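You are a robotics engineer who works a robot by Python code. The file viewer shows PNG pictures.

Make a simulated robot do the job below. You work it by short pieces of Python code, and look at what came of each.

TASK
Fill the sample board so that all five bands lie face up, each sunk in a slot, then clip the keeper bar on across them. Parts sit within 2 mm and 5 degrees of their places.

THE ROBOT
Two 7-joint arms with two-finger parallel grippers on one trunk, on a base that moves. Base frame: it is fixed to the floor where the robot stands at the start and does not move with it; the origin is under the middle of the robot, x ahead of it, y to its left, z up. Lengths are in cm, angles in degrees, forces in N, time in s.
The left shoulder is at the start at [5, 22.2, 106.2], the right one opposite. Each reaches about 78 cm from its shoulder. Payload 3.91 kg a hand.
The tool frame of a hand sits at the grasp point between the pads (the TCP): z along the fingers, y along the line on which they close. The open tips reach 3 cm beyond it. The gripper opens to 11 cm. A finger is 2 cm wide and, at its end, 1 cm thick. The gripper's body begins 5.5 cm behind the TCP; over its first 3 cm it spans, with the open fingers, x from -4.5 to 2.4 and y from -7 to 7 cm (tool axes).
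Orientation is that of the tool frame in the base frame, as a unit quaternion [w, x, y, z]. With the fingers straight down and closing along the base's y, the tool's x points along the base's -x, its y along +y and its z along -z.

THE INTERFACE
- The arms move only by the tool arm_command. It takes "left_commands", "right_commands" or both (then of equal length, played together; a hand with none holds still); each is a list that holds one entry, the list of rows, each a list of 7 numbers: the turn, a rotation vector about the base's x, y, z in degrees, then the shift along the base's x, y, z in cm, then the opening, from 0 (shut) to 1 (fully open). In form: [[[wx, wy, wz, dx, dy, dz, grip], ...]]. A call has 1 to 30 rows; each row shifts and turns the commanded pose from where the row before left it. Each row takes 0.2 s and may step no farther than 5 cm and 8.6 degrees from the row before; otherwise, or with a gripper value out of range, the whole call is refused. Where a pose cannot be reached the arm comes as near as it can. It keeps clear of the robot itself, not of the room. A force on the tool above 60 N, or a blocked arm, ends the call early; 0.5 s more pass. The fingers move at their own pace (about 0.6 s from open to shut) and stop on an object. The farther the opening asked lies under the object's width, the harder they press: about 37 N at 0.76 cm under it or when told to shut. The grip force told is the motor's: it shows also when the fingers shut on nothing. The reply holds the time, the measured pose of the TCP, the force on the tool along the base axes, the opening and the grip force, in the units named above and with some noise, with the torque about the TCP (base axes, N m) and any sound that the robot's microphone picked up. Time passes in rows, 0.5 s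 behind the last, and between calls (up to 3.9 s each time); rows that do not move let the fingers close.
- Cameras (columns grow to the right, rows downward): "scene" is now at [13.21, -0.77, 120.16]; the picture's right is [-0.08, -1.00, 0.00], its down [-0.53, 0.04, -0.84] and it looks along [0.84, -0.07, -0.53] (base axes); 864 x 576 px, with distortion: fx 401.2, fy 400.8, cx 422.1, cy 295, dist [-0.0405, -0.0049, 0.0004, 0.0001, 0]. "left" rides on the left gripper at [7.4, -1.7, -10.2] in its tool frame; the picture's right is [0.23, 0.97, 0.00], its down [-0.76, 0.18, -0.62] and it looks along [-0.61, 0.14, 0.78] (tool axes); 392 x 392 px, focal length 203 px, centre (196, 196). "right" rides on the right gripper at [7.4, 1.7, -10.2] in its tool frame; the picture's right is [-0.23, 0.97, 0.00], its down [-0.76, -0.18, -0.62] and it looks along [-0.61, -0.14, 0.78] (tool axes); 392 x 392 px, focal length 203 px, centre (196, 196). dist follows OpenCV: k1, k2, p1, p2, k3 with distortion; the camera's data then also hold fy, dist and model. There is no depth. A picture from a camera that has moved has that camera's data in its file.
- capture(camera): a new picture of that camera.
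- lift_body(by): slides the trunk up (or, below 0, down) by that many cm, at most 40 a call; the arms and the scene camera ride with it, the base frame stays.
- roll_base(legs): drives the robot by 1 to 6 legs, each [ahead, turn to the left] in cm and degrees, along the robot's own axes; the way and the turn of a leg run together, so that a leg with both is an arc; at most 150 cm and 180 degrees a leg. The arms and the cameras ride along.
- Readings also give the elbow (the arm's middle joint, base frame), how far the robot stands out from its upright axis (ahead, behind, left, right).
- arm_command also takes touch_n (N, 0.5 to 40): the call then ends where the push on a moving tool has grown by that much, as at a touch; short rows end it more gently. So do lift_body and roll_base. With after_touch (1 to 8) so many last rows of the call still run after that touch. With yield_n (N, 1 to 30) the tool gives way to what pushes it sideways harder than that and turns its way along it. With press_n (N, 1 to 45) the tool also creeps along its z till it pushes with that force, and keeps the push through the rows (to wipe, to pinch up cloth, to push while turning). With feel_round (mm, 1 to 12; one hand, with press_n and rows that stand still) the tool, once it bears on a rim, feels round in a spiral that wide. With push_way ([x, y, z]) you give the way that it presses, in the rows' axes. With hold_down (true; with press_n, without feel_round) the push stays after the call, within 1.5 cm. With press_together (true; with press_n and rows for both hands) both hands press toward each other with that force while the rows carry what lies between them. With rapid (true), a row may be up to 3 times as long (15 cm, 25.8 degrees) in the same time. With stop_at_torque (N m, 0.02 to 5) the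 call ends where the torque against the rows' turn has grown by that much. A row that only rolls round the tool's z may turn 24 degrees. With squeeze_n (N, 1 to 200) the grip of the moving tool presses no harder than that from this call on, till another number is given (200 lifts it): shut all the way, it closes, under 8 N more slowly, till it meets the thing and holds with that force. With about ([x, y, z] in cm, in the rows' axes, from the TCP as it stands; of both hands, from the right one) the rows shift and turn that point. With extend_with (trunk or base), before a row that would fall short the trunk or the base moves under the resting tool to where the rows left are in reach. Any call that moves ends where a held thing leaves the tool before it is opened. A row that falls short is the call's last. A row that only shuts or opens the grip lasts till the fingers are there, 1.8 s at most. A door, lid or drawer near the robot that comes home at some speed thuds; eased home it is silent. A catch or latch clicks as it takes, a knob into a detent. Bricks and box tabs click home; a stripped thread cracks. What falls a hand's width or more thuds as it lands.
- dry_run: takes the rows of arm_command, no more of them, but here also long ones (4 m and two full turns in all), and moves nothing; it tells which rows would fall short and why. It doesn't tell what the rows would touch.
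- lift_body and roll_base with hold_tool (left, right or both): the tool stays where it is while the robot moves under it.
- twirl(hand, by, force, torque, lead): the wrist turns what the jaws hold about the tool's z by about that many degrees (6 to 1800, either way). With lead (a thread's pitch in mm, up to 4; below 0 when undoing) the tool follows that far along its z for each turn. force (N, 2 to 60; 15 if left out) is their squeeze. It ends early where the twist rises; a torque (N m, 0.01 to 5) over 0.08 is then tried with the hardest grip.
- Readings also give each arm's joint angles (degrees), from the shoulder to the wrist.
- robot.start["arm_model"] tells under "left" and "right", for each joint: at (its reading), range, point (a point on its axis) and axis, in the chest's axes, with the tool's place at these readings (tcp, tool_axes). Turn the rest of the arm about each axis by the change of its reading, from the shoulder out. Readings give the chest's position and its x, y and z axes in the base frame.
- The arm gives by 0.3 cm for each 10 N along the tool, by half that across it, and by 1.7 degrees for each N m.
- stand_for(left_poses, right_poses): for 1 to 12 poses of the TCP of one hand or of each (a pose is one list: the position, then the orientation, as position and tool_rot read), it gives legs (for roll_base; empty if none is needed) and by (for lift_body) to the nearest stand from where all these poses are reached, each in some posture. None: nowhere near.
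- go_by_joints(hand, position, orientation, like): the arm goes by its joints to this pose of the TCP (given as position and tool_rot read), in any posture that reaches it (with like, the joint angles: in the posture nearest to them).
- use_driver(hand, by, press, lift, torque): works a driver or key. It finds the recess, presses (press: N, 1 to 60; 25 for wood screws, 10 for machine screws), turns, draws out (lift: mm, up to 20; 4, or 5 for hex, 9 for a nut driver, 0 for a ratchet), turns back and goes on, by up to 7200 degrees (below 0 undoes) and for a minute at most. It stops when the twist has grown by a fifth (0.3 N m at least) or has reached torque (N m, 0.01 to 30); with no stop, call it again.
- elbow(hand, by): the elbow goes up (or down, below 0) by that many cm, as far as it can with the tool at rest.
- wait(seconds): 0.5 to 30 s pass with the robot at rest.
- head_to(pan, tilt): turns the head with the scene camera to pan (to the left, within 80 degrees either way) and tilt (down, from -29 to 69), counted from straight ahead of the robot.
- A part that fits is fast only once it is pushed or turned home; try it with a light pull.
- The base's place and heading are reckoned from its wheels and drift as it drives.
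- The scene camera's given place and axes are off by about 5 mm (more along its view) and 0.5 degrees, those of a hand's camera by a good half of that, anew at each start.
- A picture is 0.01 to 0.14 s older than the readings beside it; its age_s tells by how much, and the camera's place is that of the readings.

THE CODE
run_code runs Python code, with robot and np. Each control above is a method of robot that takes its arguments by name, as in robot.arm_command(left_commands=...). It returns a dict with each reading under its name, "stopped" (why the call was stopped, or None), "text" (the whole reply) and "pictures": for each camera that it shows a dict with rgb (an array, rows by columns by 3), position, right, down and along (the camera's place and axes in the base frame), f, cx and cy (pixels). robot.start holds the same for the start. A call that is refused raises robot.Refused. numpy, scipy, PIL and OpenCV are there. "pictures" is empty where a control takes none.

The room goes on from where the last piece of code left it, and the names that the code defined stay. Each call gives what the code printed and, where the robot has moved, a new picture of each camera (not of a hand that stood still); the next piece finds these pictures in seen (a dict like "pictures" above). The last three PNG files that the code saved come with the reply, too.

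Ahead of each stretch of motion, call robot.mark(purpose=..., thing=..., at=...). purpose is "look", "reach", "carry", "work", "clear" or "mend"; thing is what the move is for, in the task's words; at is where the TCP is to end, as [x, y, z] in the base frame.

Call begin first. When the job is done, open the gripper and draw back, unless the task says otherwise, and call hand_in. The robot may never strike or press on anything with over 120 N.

Request:
begin()

```text
The code runs in /workdir/runs/start0.
time: 0.0
left_position: [36.52, 17.33, 110.06]
left_tool_rot: [0.0, -0.001, 1.0, 0.0]
left_wrist_force: [0.0, 0.0, 0.6]
left_ft_torque: [0.0, -0.01, -0.01]
left_opening: 11.01
left_grasp_force: 0.1
left_joint angles: [113.2, 42.5, -73.7, 104.3, -63.2, 115.2, -109.6]
left_elbow: [25.78, 41.09, 115.84]
right_position: [38.99, -10.66, 110.45]
right_tool_rot: [-0.001, 0.001, 1.0, 0.0]
right_wrist_force: [0.2, 0.4, 0.1]
right_ft_torque: [0.01, -0.01, -0.01]
right_opening: 11.0
right_grasp_force: 0.1
right_joint angles: [111.1, 28.8, -72.1, 94.4, -67.2, 115.2, -106.1]
right_elbow: [30.06, -34.89, 116.48]
trunk travel left (down, up): [-30.4, 17.8]
robot x, y, heading: [-0.08, 0.23, -0.1]
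stands out: [43.4, 29.3, 47.7, 41.7]
chest position: [0.08, -0.01, 106.13]
chest axes: [[1.0, 0.0, 0.0], [0.0, 1.0, 0.0], [0.0, 0.0, 1.0]]
head pan, tilt: [-4.8, 32.3]
at 0 s; pictures: scene, right, left
```

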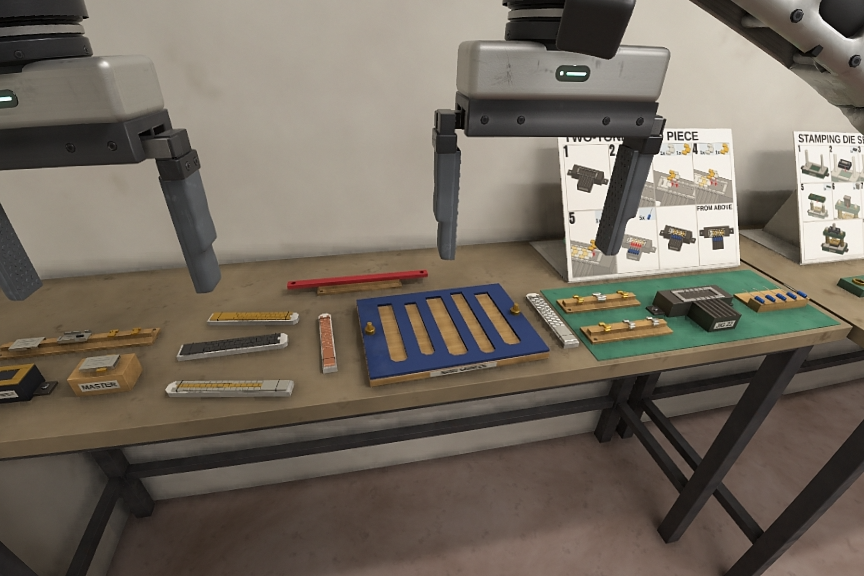

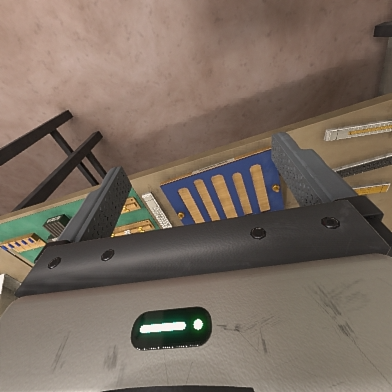

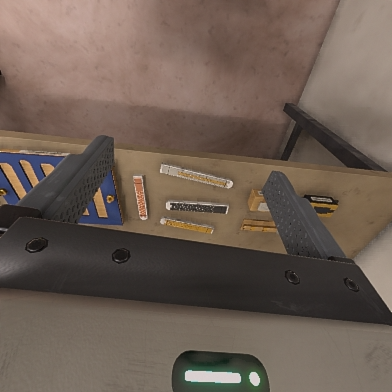

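```python
from PIL import Image
import cv2
st=robot.start
print(st.keys())
P=st['pictures']
for k,v in P.items():
    print(k,{a:b for a,b in v.items() if a!='rgb'})
print(st['arm_model'])
def crop(p,x0,y0,x1,y1,s,name):
    im=Image.fromarray(np.asarray(p['rgb']).astype(np.uint8)).crop((x0,y0,x1,y1)).resize((int((x1-x0)*s),int((y1-y0)*s)),Image.LANCZOS)
    im.save(name)
crop(P['scene'],150,250,380,420,6,'a.png')
crop(P['scene'],340,250,600,400,6,'b.png')
crop(P['left'],100,140,260,250,8,'c.png')
```

```text
dict_keys(['stopped', 'text', 'time', 'left_position', 'left_tool_rot', 'left_wrist_force', 'left_ft_torque', 'left_opening', 'left_grasp_force', 'left_joint angles', 'left_elbow', 'right_position', 'right_tool_rot', 'right_wrist_force', 'right_ft_torque', 'right_opening', 'right_grasp_force', 'right_joint angles', 'right_elbow', 'trunk travel left (down, up)', 'robot x, y, heading', 'stands out', 'chest position', 'chest axes', 'head pan, tilt', 'pictures', 'arm_model'])
scene {'position': array([ 13.21,  -0.77, 120.16]), 'right': array([-0.084 , -0.9965,  0.    ]), 'down': array([-0.5329,  0.0449, -0.845 ]), 'along': array([ 0.842 , -0.071 , -0.5348]), 'f': 401.2, 'cx': 422.1, 'cy': 295.0, 'fy': 400.8, 'dist': array([-0.0405, -0.0049,  0.0004,  0.0001,  0.    ]), 'model': 'radial', 'age_s': 0.023}
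right {'position': array([ 31.5 ,  -9.09, 120.67]), 'right': array([0.2271, 0.9739, 0.0014]), 'down': array([ 0.762 , -0.1785,  0.6224]), 'along': array([ 0.6064, -0.1402, -0.7828]), 'f': 202.9, 'cx': 196.0, 'cy': 196.0, 'age_s': 0.048}
left {'position': array([ 29.27,  15.56, 120.15]), 'right': array([-2.276e-01,  9.737e-01, -8.000e-04]), 'down': array([0.7615, 0.1784, 0.6232]), 'along': array([ 0.6069,  0.1412, -0.7821]), 'f': 202.9, 'cx': 196.0, 'cy': 196.0, 'age_s': 0.05}
{'left': {'at': [113.2, 42.54, -73.75, 104.26, -63.21, 115.16, -109.6], 'range': [[-66.0, 170.0], [-23.0, 147.0], [-147.0, 147.0], [2.0, 144.0], [-164.0, 164.0], [-115.0, 115.0], [-172.0, 172.0]], 'point': [[5.0, 15.78, 0.0], [5.0, 22.22, 0.0], [11.05, 28.26, 2.59], [26.13, 40.93, 9.66], [30.49, 34.04, 14.4], [36.45, 17.35, 22.74], [36.45, 17.35, 17.24]], 'axis': [[0.0, -1.0, 0.0], [-0.3939, 0.0, 0.9192], [-0.6773, -0.6761, -0.2902], [0.5521, -0.2062, -0.8079], [-0.3045, 0.8521, -0.4256], [0.9417, 0.3364, -0.0002], [0.0, 0.0006, 1.0]], 'slides': [False, False, False, False, False, False, False], 'tcp': [36.45, 17.34, 3.74], 'tool_axes': [[-1.0, -0.0009, 0.0], [-0.0009, 1.0, -0.0006], [0.0, -0.0006, -1.0]]}, 'right': {'at': [111.11, 28.78, -72.13, 94.45, -67.24, 115.16, -106.13], 'range': [[-66.0, 170.0], [-23.0, 147.0], [-147.0, 147.0], [2.0, 144.0], [-164.0, 164.0], [-115.0, 115.0], [-172.0, 172.0]], 'point': [[5.0, -15.78, 0.0], [5.0, -22.22, 0.0], [12.3, -26.52, 2.82], [29.97, -34.88, 10.3], [33.98, -27.71, 14.92], [38.92, -10.69, 23.25], [38.92, -10.68, 17.75]], 'axis': [[0.0, -1.0, 0.0], [0.3601, 0.0, -0.9329], [0.8177, -0.4814, 0.3157], [-0.4806, -0.2689, 0.8347], [0.2526, 0.869, 0.4254], [-0.9603, 0.2789, 0.0005], [-0.0004, 0.0004, -1.0]], 'slides': [False, False, False, False, False, False,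 False], 'tcp': [38.92, -10.68, 4.25], 'tool_axes': [[-1.0, 0.0012, 0.0004], [0.0012, 1.0, 0.0004], [-0.0004, 0.0004, -1.0]]}}
at 0 s; pictures: a.png, b.png, c.png
```

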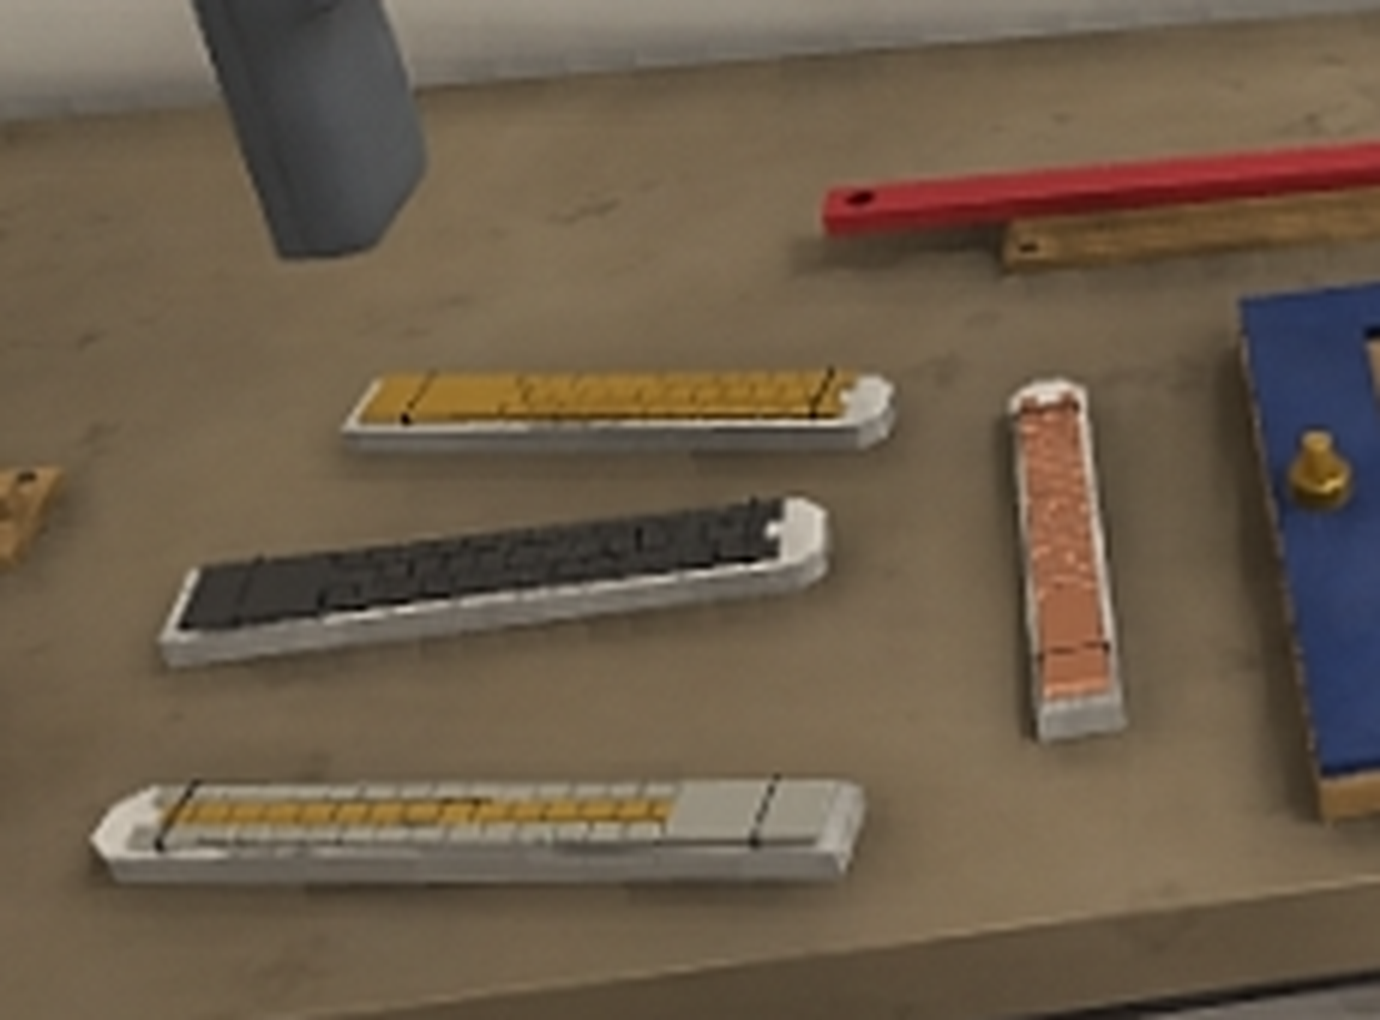

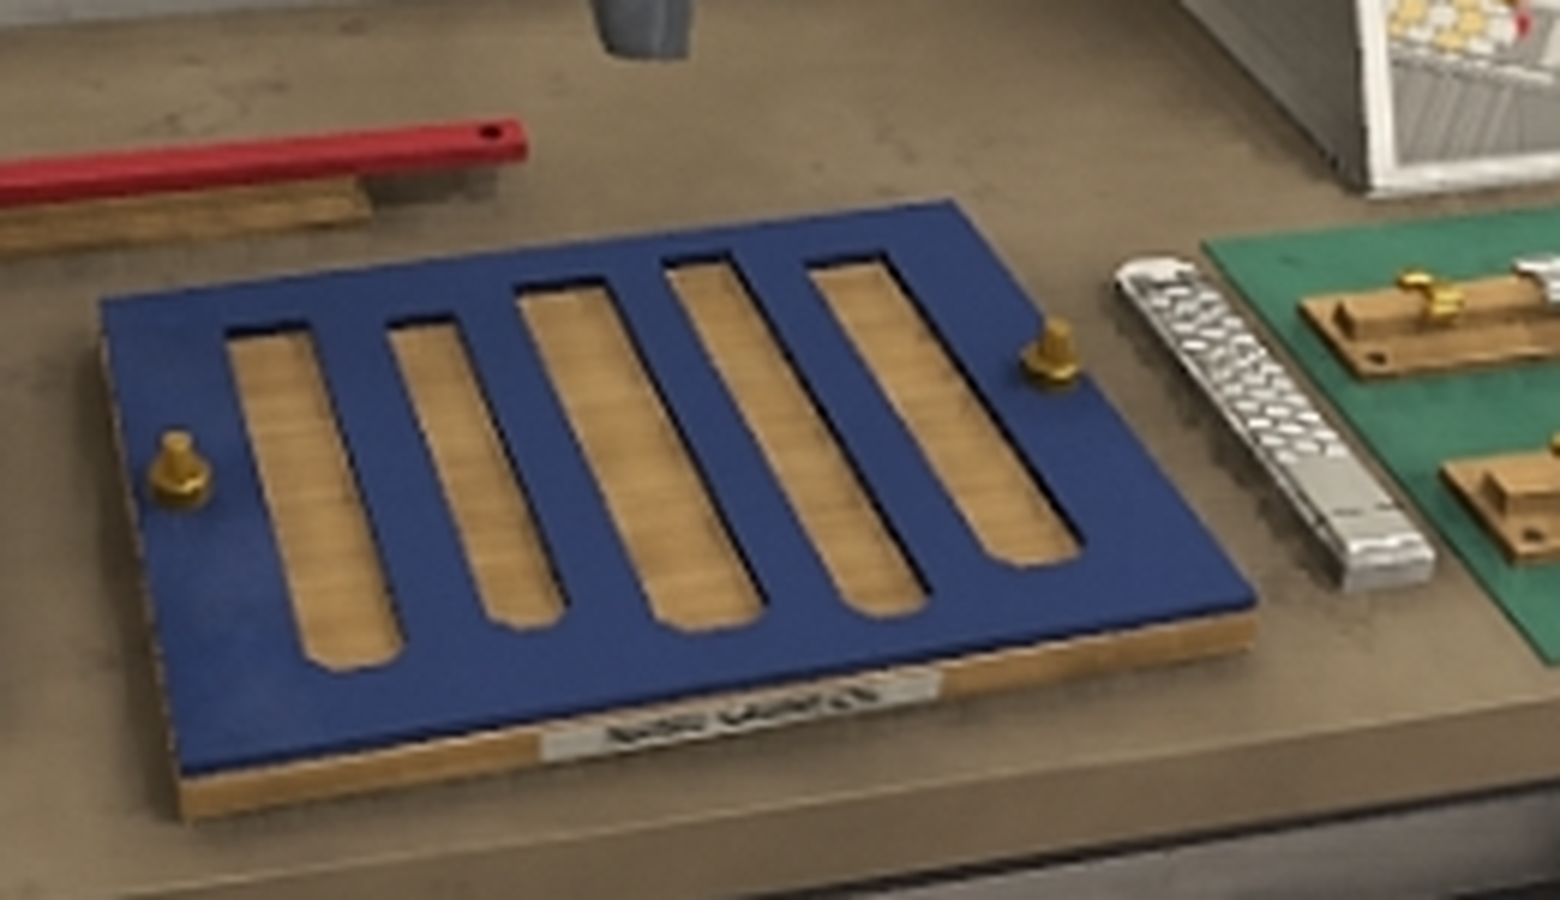

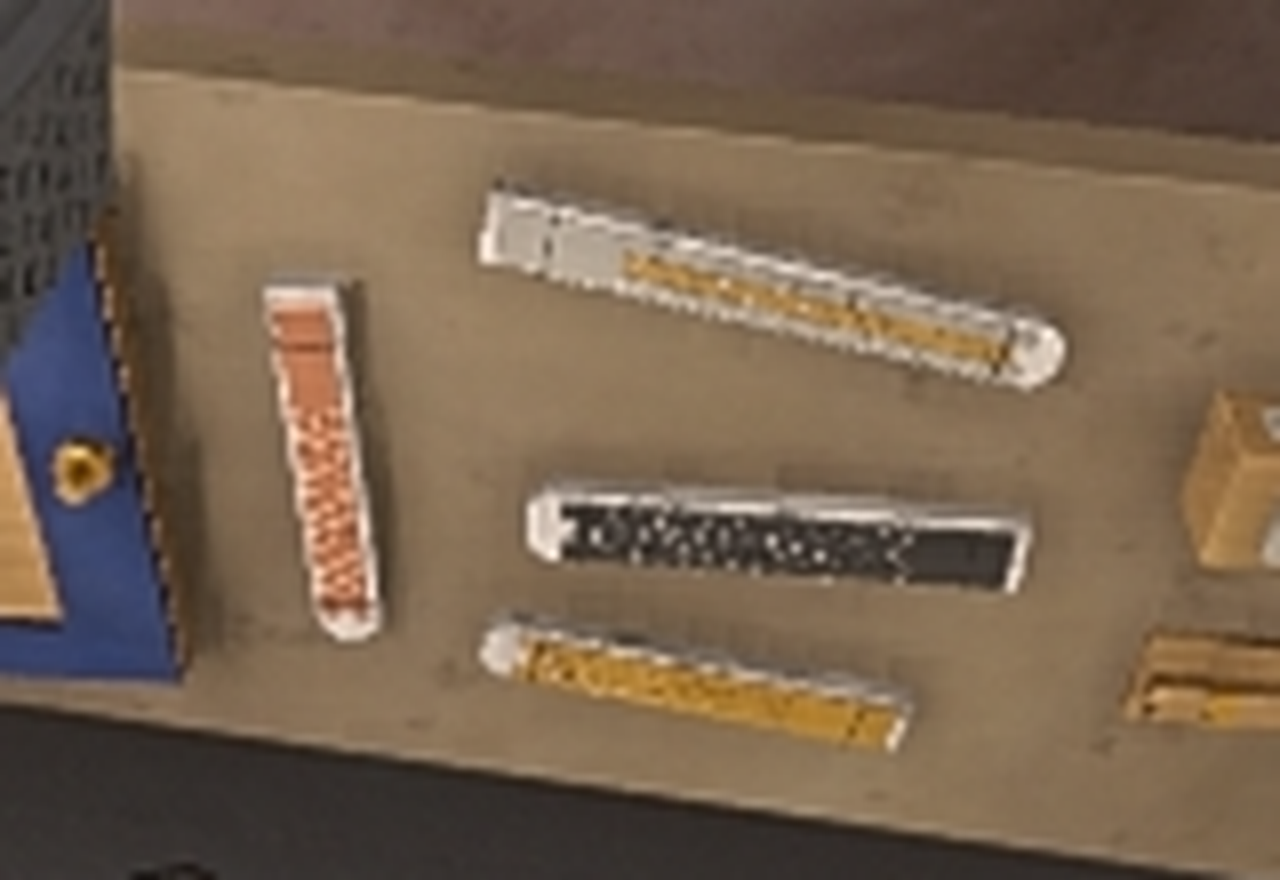

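```python
from scipy.spatial.transform import Rotation as Rot
from scipy.optimize import least_squares
def camR(p): return np.array([p['right'],p['down'],p['along']],float)
def proj(p,X):
    X=np.atleast_2d(np.asarray(X,float))
    c=(X-p['position'])@camR(p).T
    x=c[:,0]/c[:,2]; y=c[:,1]/c[:,2]
    if 'dist' in p:
        k1,k2,p1,p2,k3=p['dist']; r2=x*x+y*y; g=1+k1*r2+k2*r2**2+k3*r2**3
        x,y=x*g+2*p1*x*y+p2*(r2+2*x*x), y*g+p1*(r2+2*y*y)+2*p2*x*y
    return np.stack([p['f']*x+p['cx'],p.get('fy',p['f'])*y+p['cy']],1)
def ray(p,uv):
    uv=np.atleast_2d(np.asarray(uv,float))
    x=(uv[:,0]-p['cx'])/p['f']; y=(uv[:,1]-p['cy'])/p.get('fy',p['f'])
    if 'dist' in p:
        k1,k2,p1,p2,k3=p['dist']; xd,yd=x.copy(),y.copy()
        for i in range(20):
            r2=x*x+y*y; g=1+k1*r2+k2*r2**2+k3*r2**3
            x=(xd-(2*p1*x*y+p2*(r2+2*x*x)))/g; y=(yd-(p1*(r2+2*y*y)+2*p2*x*y))/g
    d=np.stack([x,y,np.ones_like(x)],1)@camR(p)
    return d/np.linalg.norm(d,axis=1,keepdims=True)
def onz(p,uv,z):
    d=ray(p,uv); t=(z-p['position'][2])/d[:,2]
    return p['position']+d*t[:,None]
def tri(obs):
    A=np.zeros((3,3));b=np.zeros(3)
    for p,uv in obs:
        d=ray(p,uv)[0]; M=np.eye(3)-np.outer(d,d); A+=M; b+=M@p['position']
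    X=np.linalg.solve(A,b)
    return X,[np.round(proj(p,X)[0]-uv,1) for p,uv in obs]
def cap(cam,n=6):
    ps=[robot.capture(camera=cam)['pictures'][cam] for i in range(n)]
    p=dict(ps[-1]); p['rgb']=np.mean([np.asarray(q['rgb'],float) for q in ps],0)
    for k in ['position','right','down','along']:
        p[k]=np.mean([q[k] for q in ps],0)
    return p
S0=cap('scene',10);L0=cap('left',10);R0=cap('right',10)
r=robot.capture(camera='scene');print(r['text'])
a=lambda x,y:(150+x/6-.5,250+y/6-.5)
b=lambda x,y:(340+x/6-.5,250+y/6-.5)
c=lambda x,y:(100+x/8-.5,140+y/8-.5)
for s,l in [(a(1040,708),c(338,288)),(a(1120,702),c(265,290)),(a(160,640),c(1030,520)),(a(343,430),c(910,715)),(a(1240,300),c(180,682)),(a(1317,438),c(78,490)),(a(838,848),c(492,192))]:
    print(tri([(S0,s),(L0,l)]))
crop(S0,150,250,380,420,6,'a.png')
crop(S0,340,250,600,400,6,'b.png')
crop(R0,130,130,300,250,8,'c.png')
```

```text
taken
(array([55.87435637,  9.43241743, 81.95293551]), [array([ 0.5, -0.7]), array([ 0.4, -0.3])])
(array([56.31935884,  7.55034509, 81.81123937]), [array([ 1.2, -1.8]), array([ 1. , -0.9])])
(array([59.16451723, 30.70486158, 82.53683264]), [array([ 0.5, -0.4]), array([ 0.3, -0.2])])
(array([68.91734299, 29.91197581, 81.83945301]), [array([ 1.3, -1.4]), array([ 0.8, -0.7])])
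(array([71.91119907,  5.56060793, 82.81010509]), [array([ 0.6, -1.2]), array([ 0.6, -0.7])])
(array([62.78489195,  3.03322277, 84.33952667]), [array([ 0.5, -0.9]), array([ 0.5, -0.5])])
(array([51.86373795, 13.27025525, 81.87899737]), [array([ 0.9, -1.1]), array([ 0.6, -0.5])])
at 0 s; pictures: a.png, b.png, c.png
```

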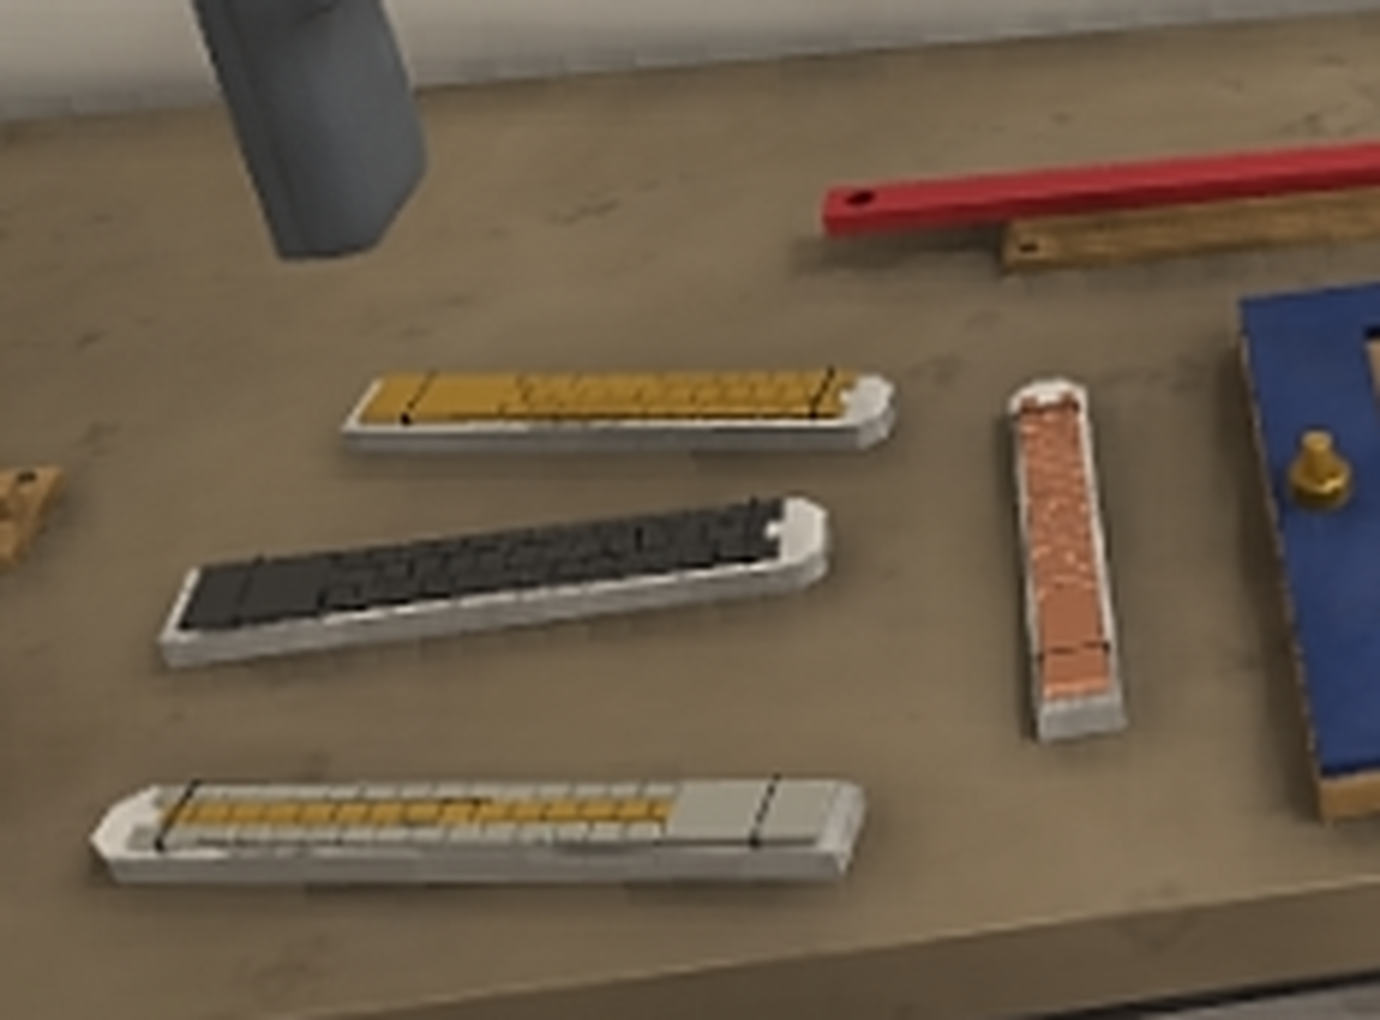

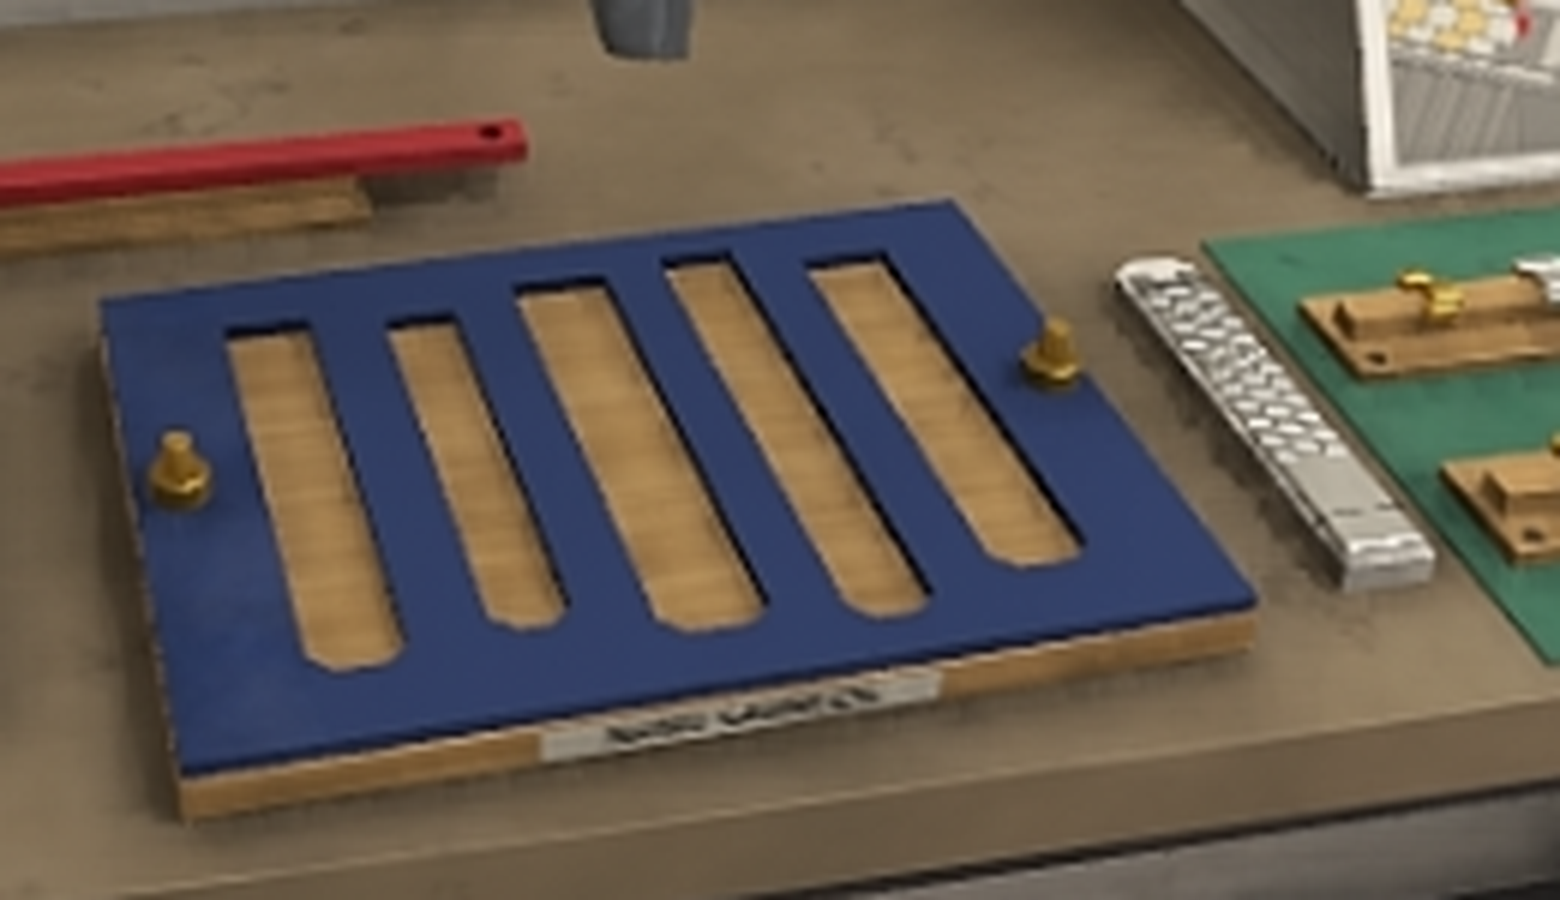

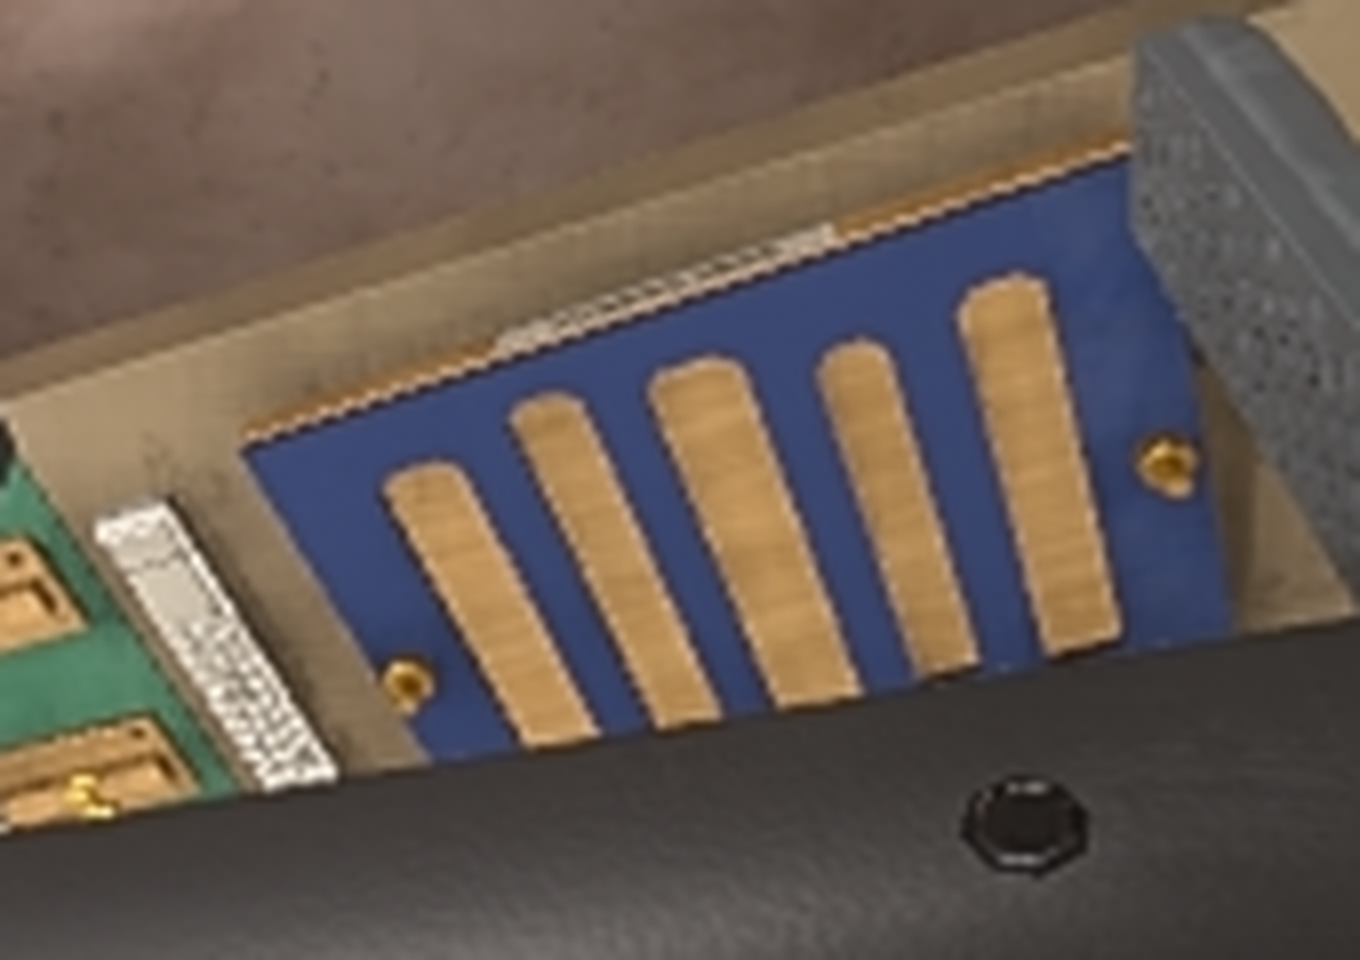

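```python
from PIL import ImageDraw
def ortho(p,z,x0,x1,y0,y1,s,name=None,grid=1,interp=cv2.INTER_CUBIC):
    # image up = +x, left = +y
    H=int((x1-x0)*s);W=int((y1-y0)*s)
    yy,xx=np.meshgrid(y1-(np.arange(W)+.5)/s,x1-(np.arange(H)+.5)/s)
    uv=proj(p,np.stack([xx.ravel(),yy.ravel(),np.full(xx.size,z)],1)).astype(np.float32)
    im=cv2.remap(np.asarray(p['rgb'],np.float32),uv[:,0].reshape(H,W)+OFF,uv[:,1].reshape(H,W)+OFF,interp)
    im=np.clip(im,0,255).astype(np.uint8)
    if name:
        I=Image.fromarray(im);d=ImageDraw.Draw(I,'RGBA')
        if grid:
            for x in np.arange(np.ceil(x0/grid)*grid,x1,grid):
                d.line([(0,(x1-x)*s),(W,(x1-x)*s)],fill=(0,255,255,50));d.text((2,(x1-x)*s),f'{x:g}',fill=(255,255,0,255))
            for y in np.arange(np.ceil(y0/grid)*grid,y1,grid):
                d.line([((y1-y)*s,0),((y1-y)*s,H)],fill=(0,255,255,50));d.text(((y1-y)*s+2,2),f'{y:g}',fill=(255,255,0,255))
        I.save(name)
    return im
OFF=np.float32(0)
ortho(S0,82,48,76,4,36,40,'a.png',2)
ortho(S0,82.8,48,84,-30,16,32,'b.png',2)
ortho(L0,82,48,76,4,36,40,'c.png',2)
```

```text
at 0 s; pictures: a.png, b.png, c.png
```

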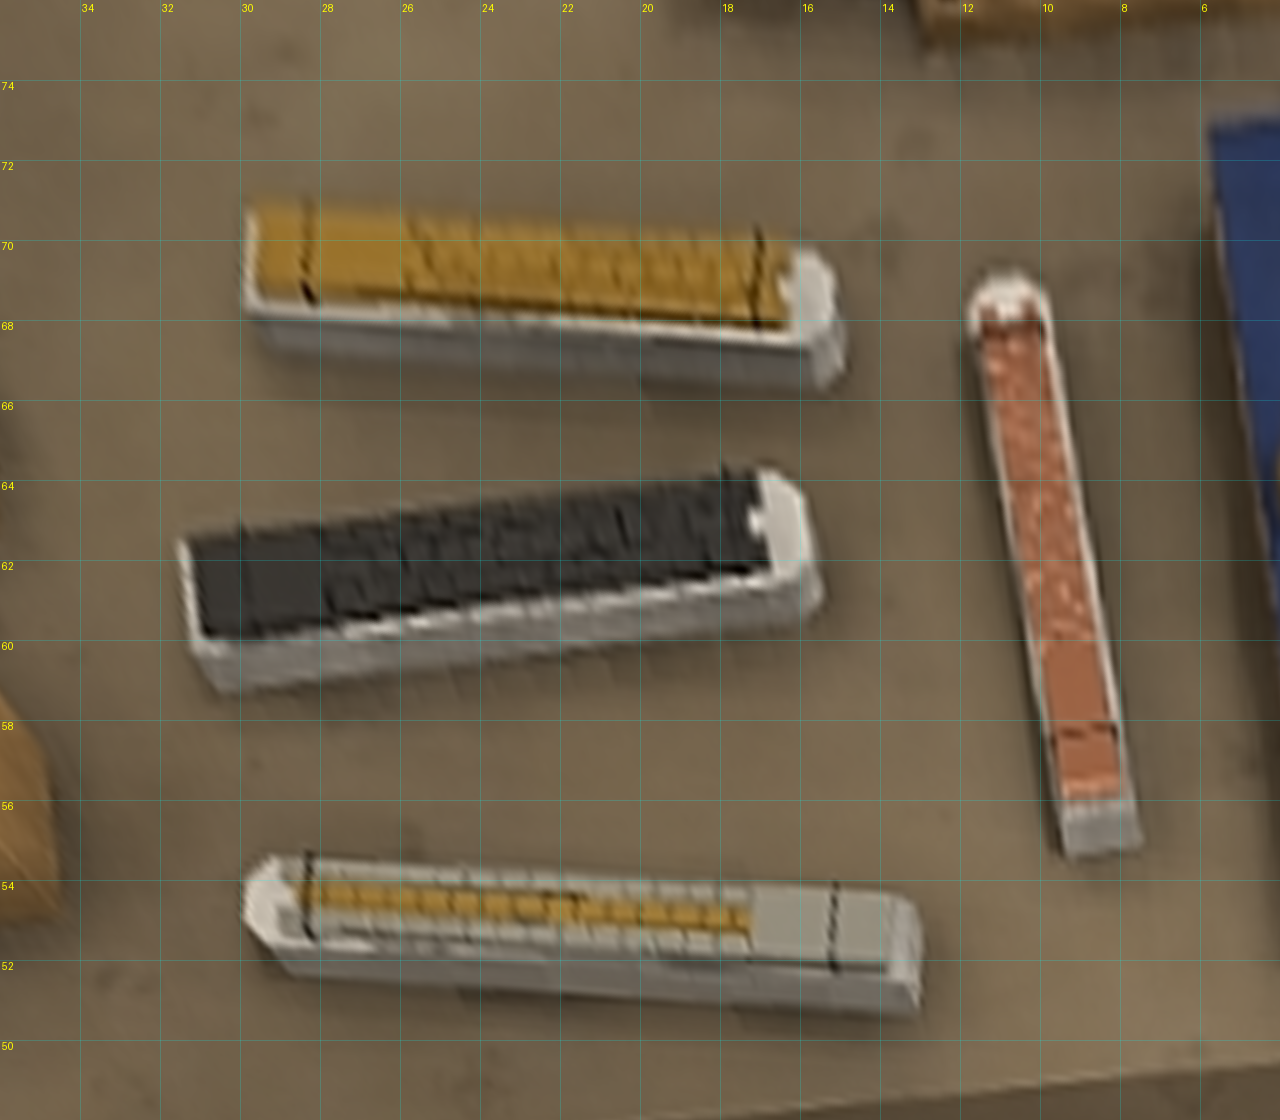

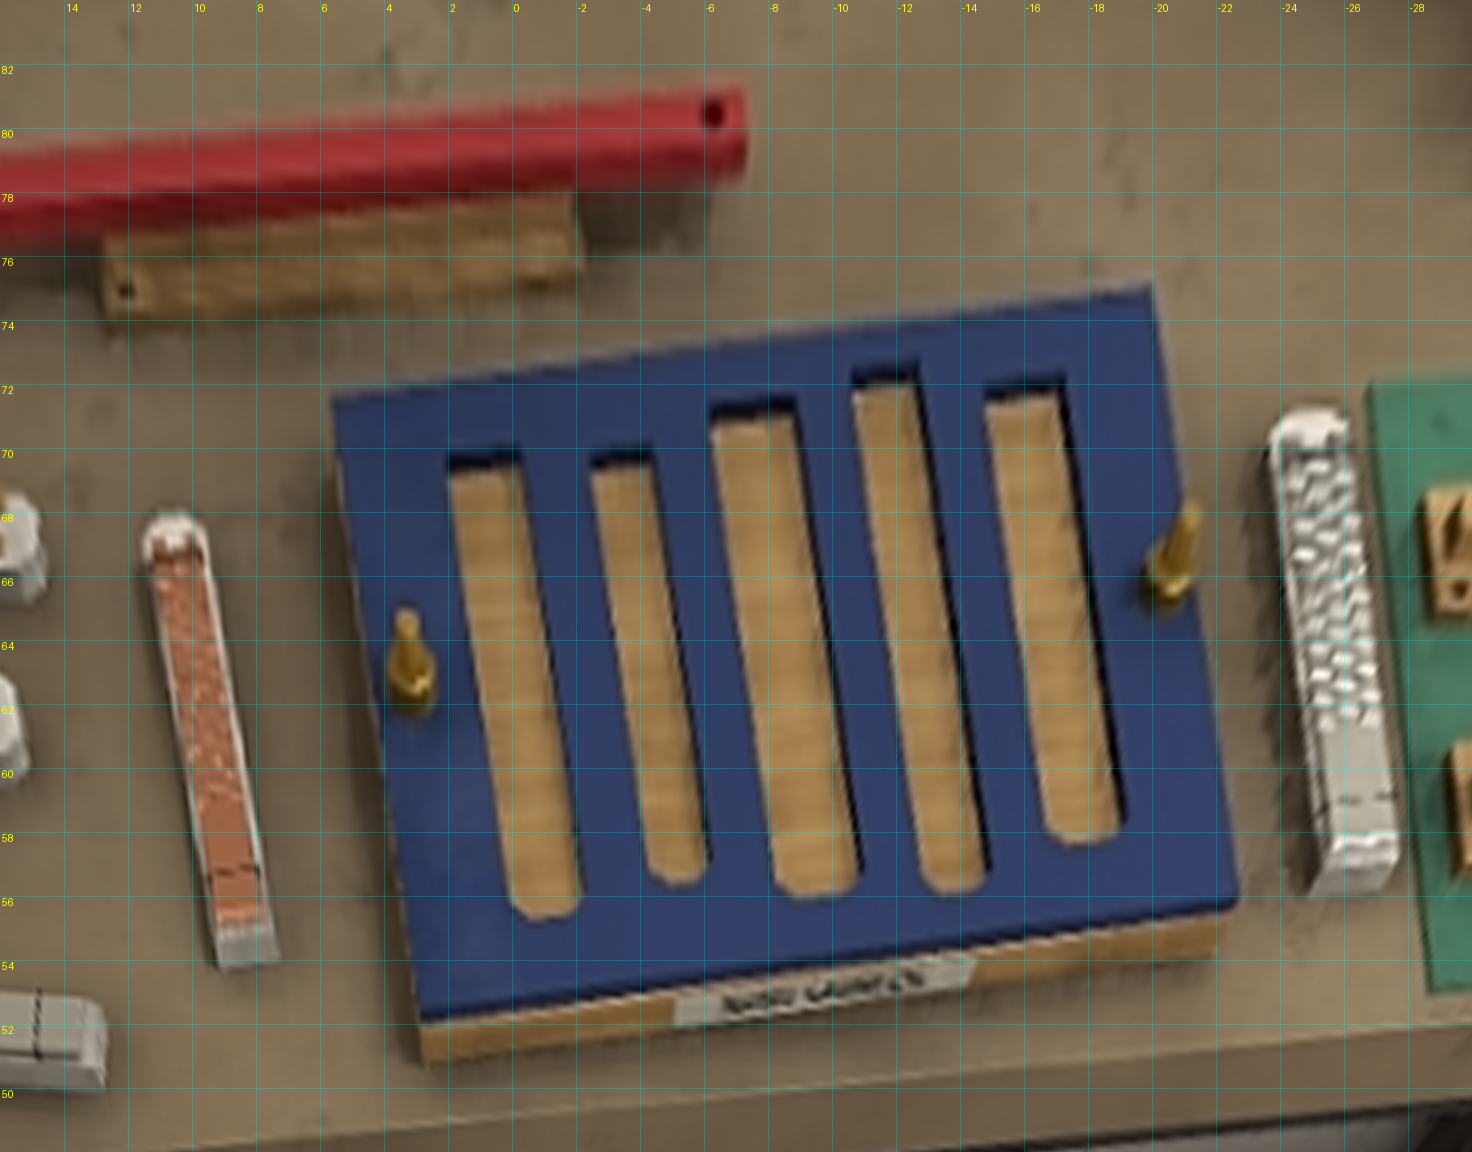

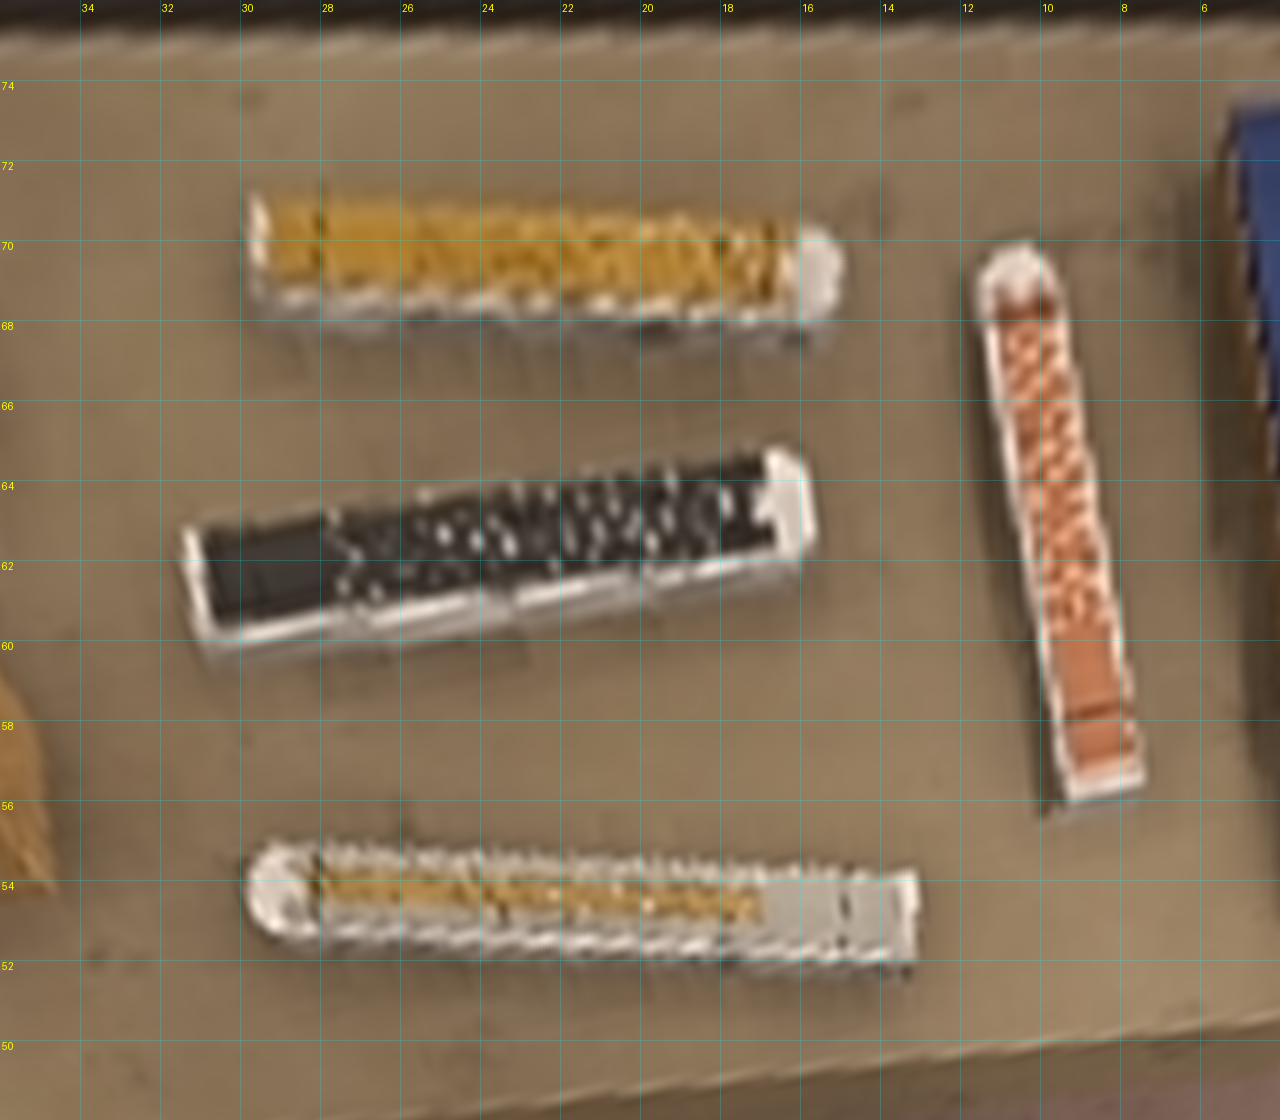

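```python
R00=np.diag([-1.,1,-1])
def Ryaw(psi): return Rot.from_euler('z',psi,degrees=True).as_matrix()@R00
def quat(R):
    q=Rot.from_matrix(R).as_quat(); return [float(q[3]),float(q[0]),float(q[1]),float(q[2])]
def qR(q): return Rot.from_quat([q[1],q[2],q[3],q[0]]).as_matrix()
def pose(x,y,z,psi): return [x,y,z]+quat(Ryaw(psi))
Lp=[pose(69.3,22.5,84.5,87),pose(62.6,0,86,7.6),pose(62.2,23.5,84.5,96.6),pose(63.7,-8.5,86,7.6),pose(53.3,21.5,84.5,87),pose(64.3,-12.7,86,187.6),pose(62.8,9.6,84.5,189.7),pose(63.2,-4.3,86,7.6),pose(64.3,-12.7,92,187.6)]
Rp=[pose(65,-26,84.5,7),pose(64.9,-17,86,-172.4),pose(78,6,85.5,-84),pose(64,-8.5,87,-82.4)]
print(robot.stand_for(left_poses=Lp,right_poses=Rp)['text'])
print(robot.stand_for(left_poses=Lp+[pose(78,6,85.5,96),pose(64,-8.5,87,97.6)],right_poses=Rp[:2])['text'])
print(robot.stand_for(left_poses=Lp)['text'])
Image.fromarray(S0['rgb'].astype(np.uint8)).resize((1728,1152),Image.LANCZOS).save('a.png')
```

```text
legs: [[0.0, -14.0], [30.92, 0.0], [0.0, 29.0]]
by: 0.0
legs: [[0.0, -26.6], [33.54, 0.0], [0.0, 26.6]]
by: 0.0
legs: [[0.0, -33.7], [27.04, 0.0], [0.0, 33.7]]
by: 0.0
at 0 s; pictures: scene, a.png
```

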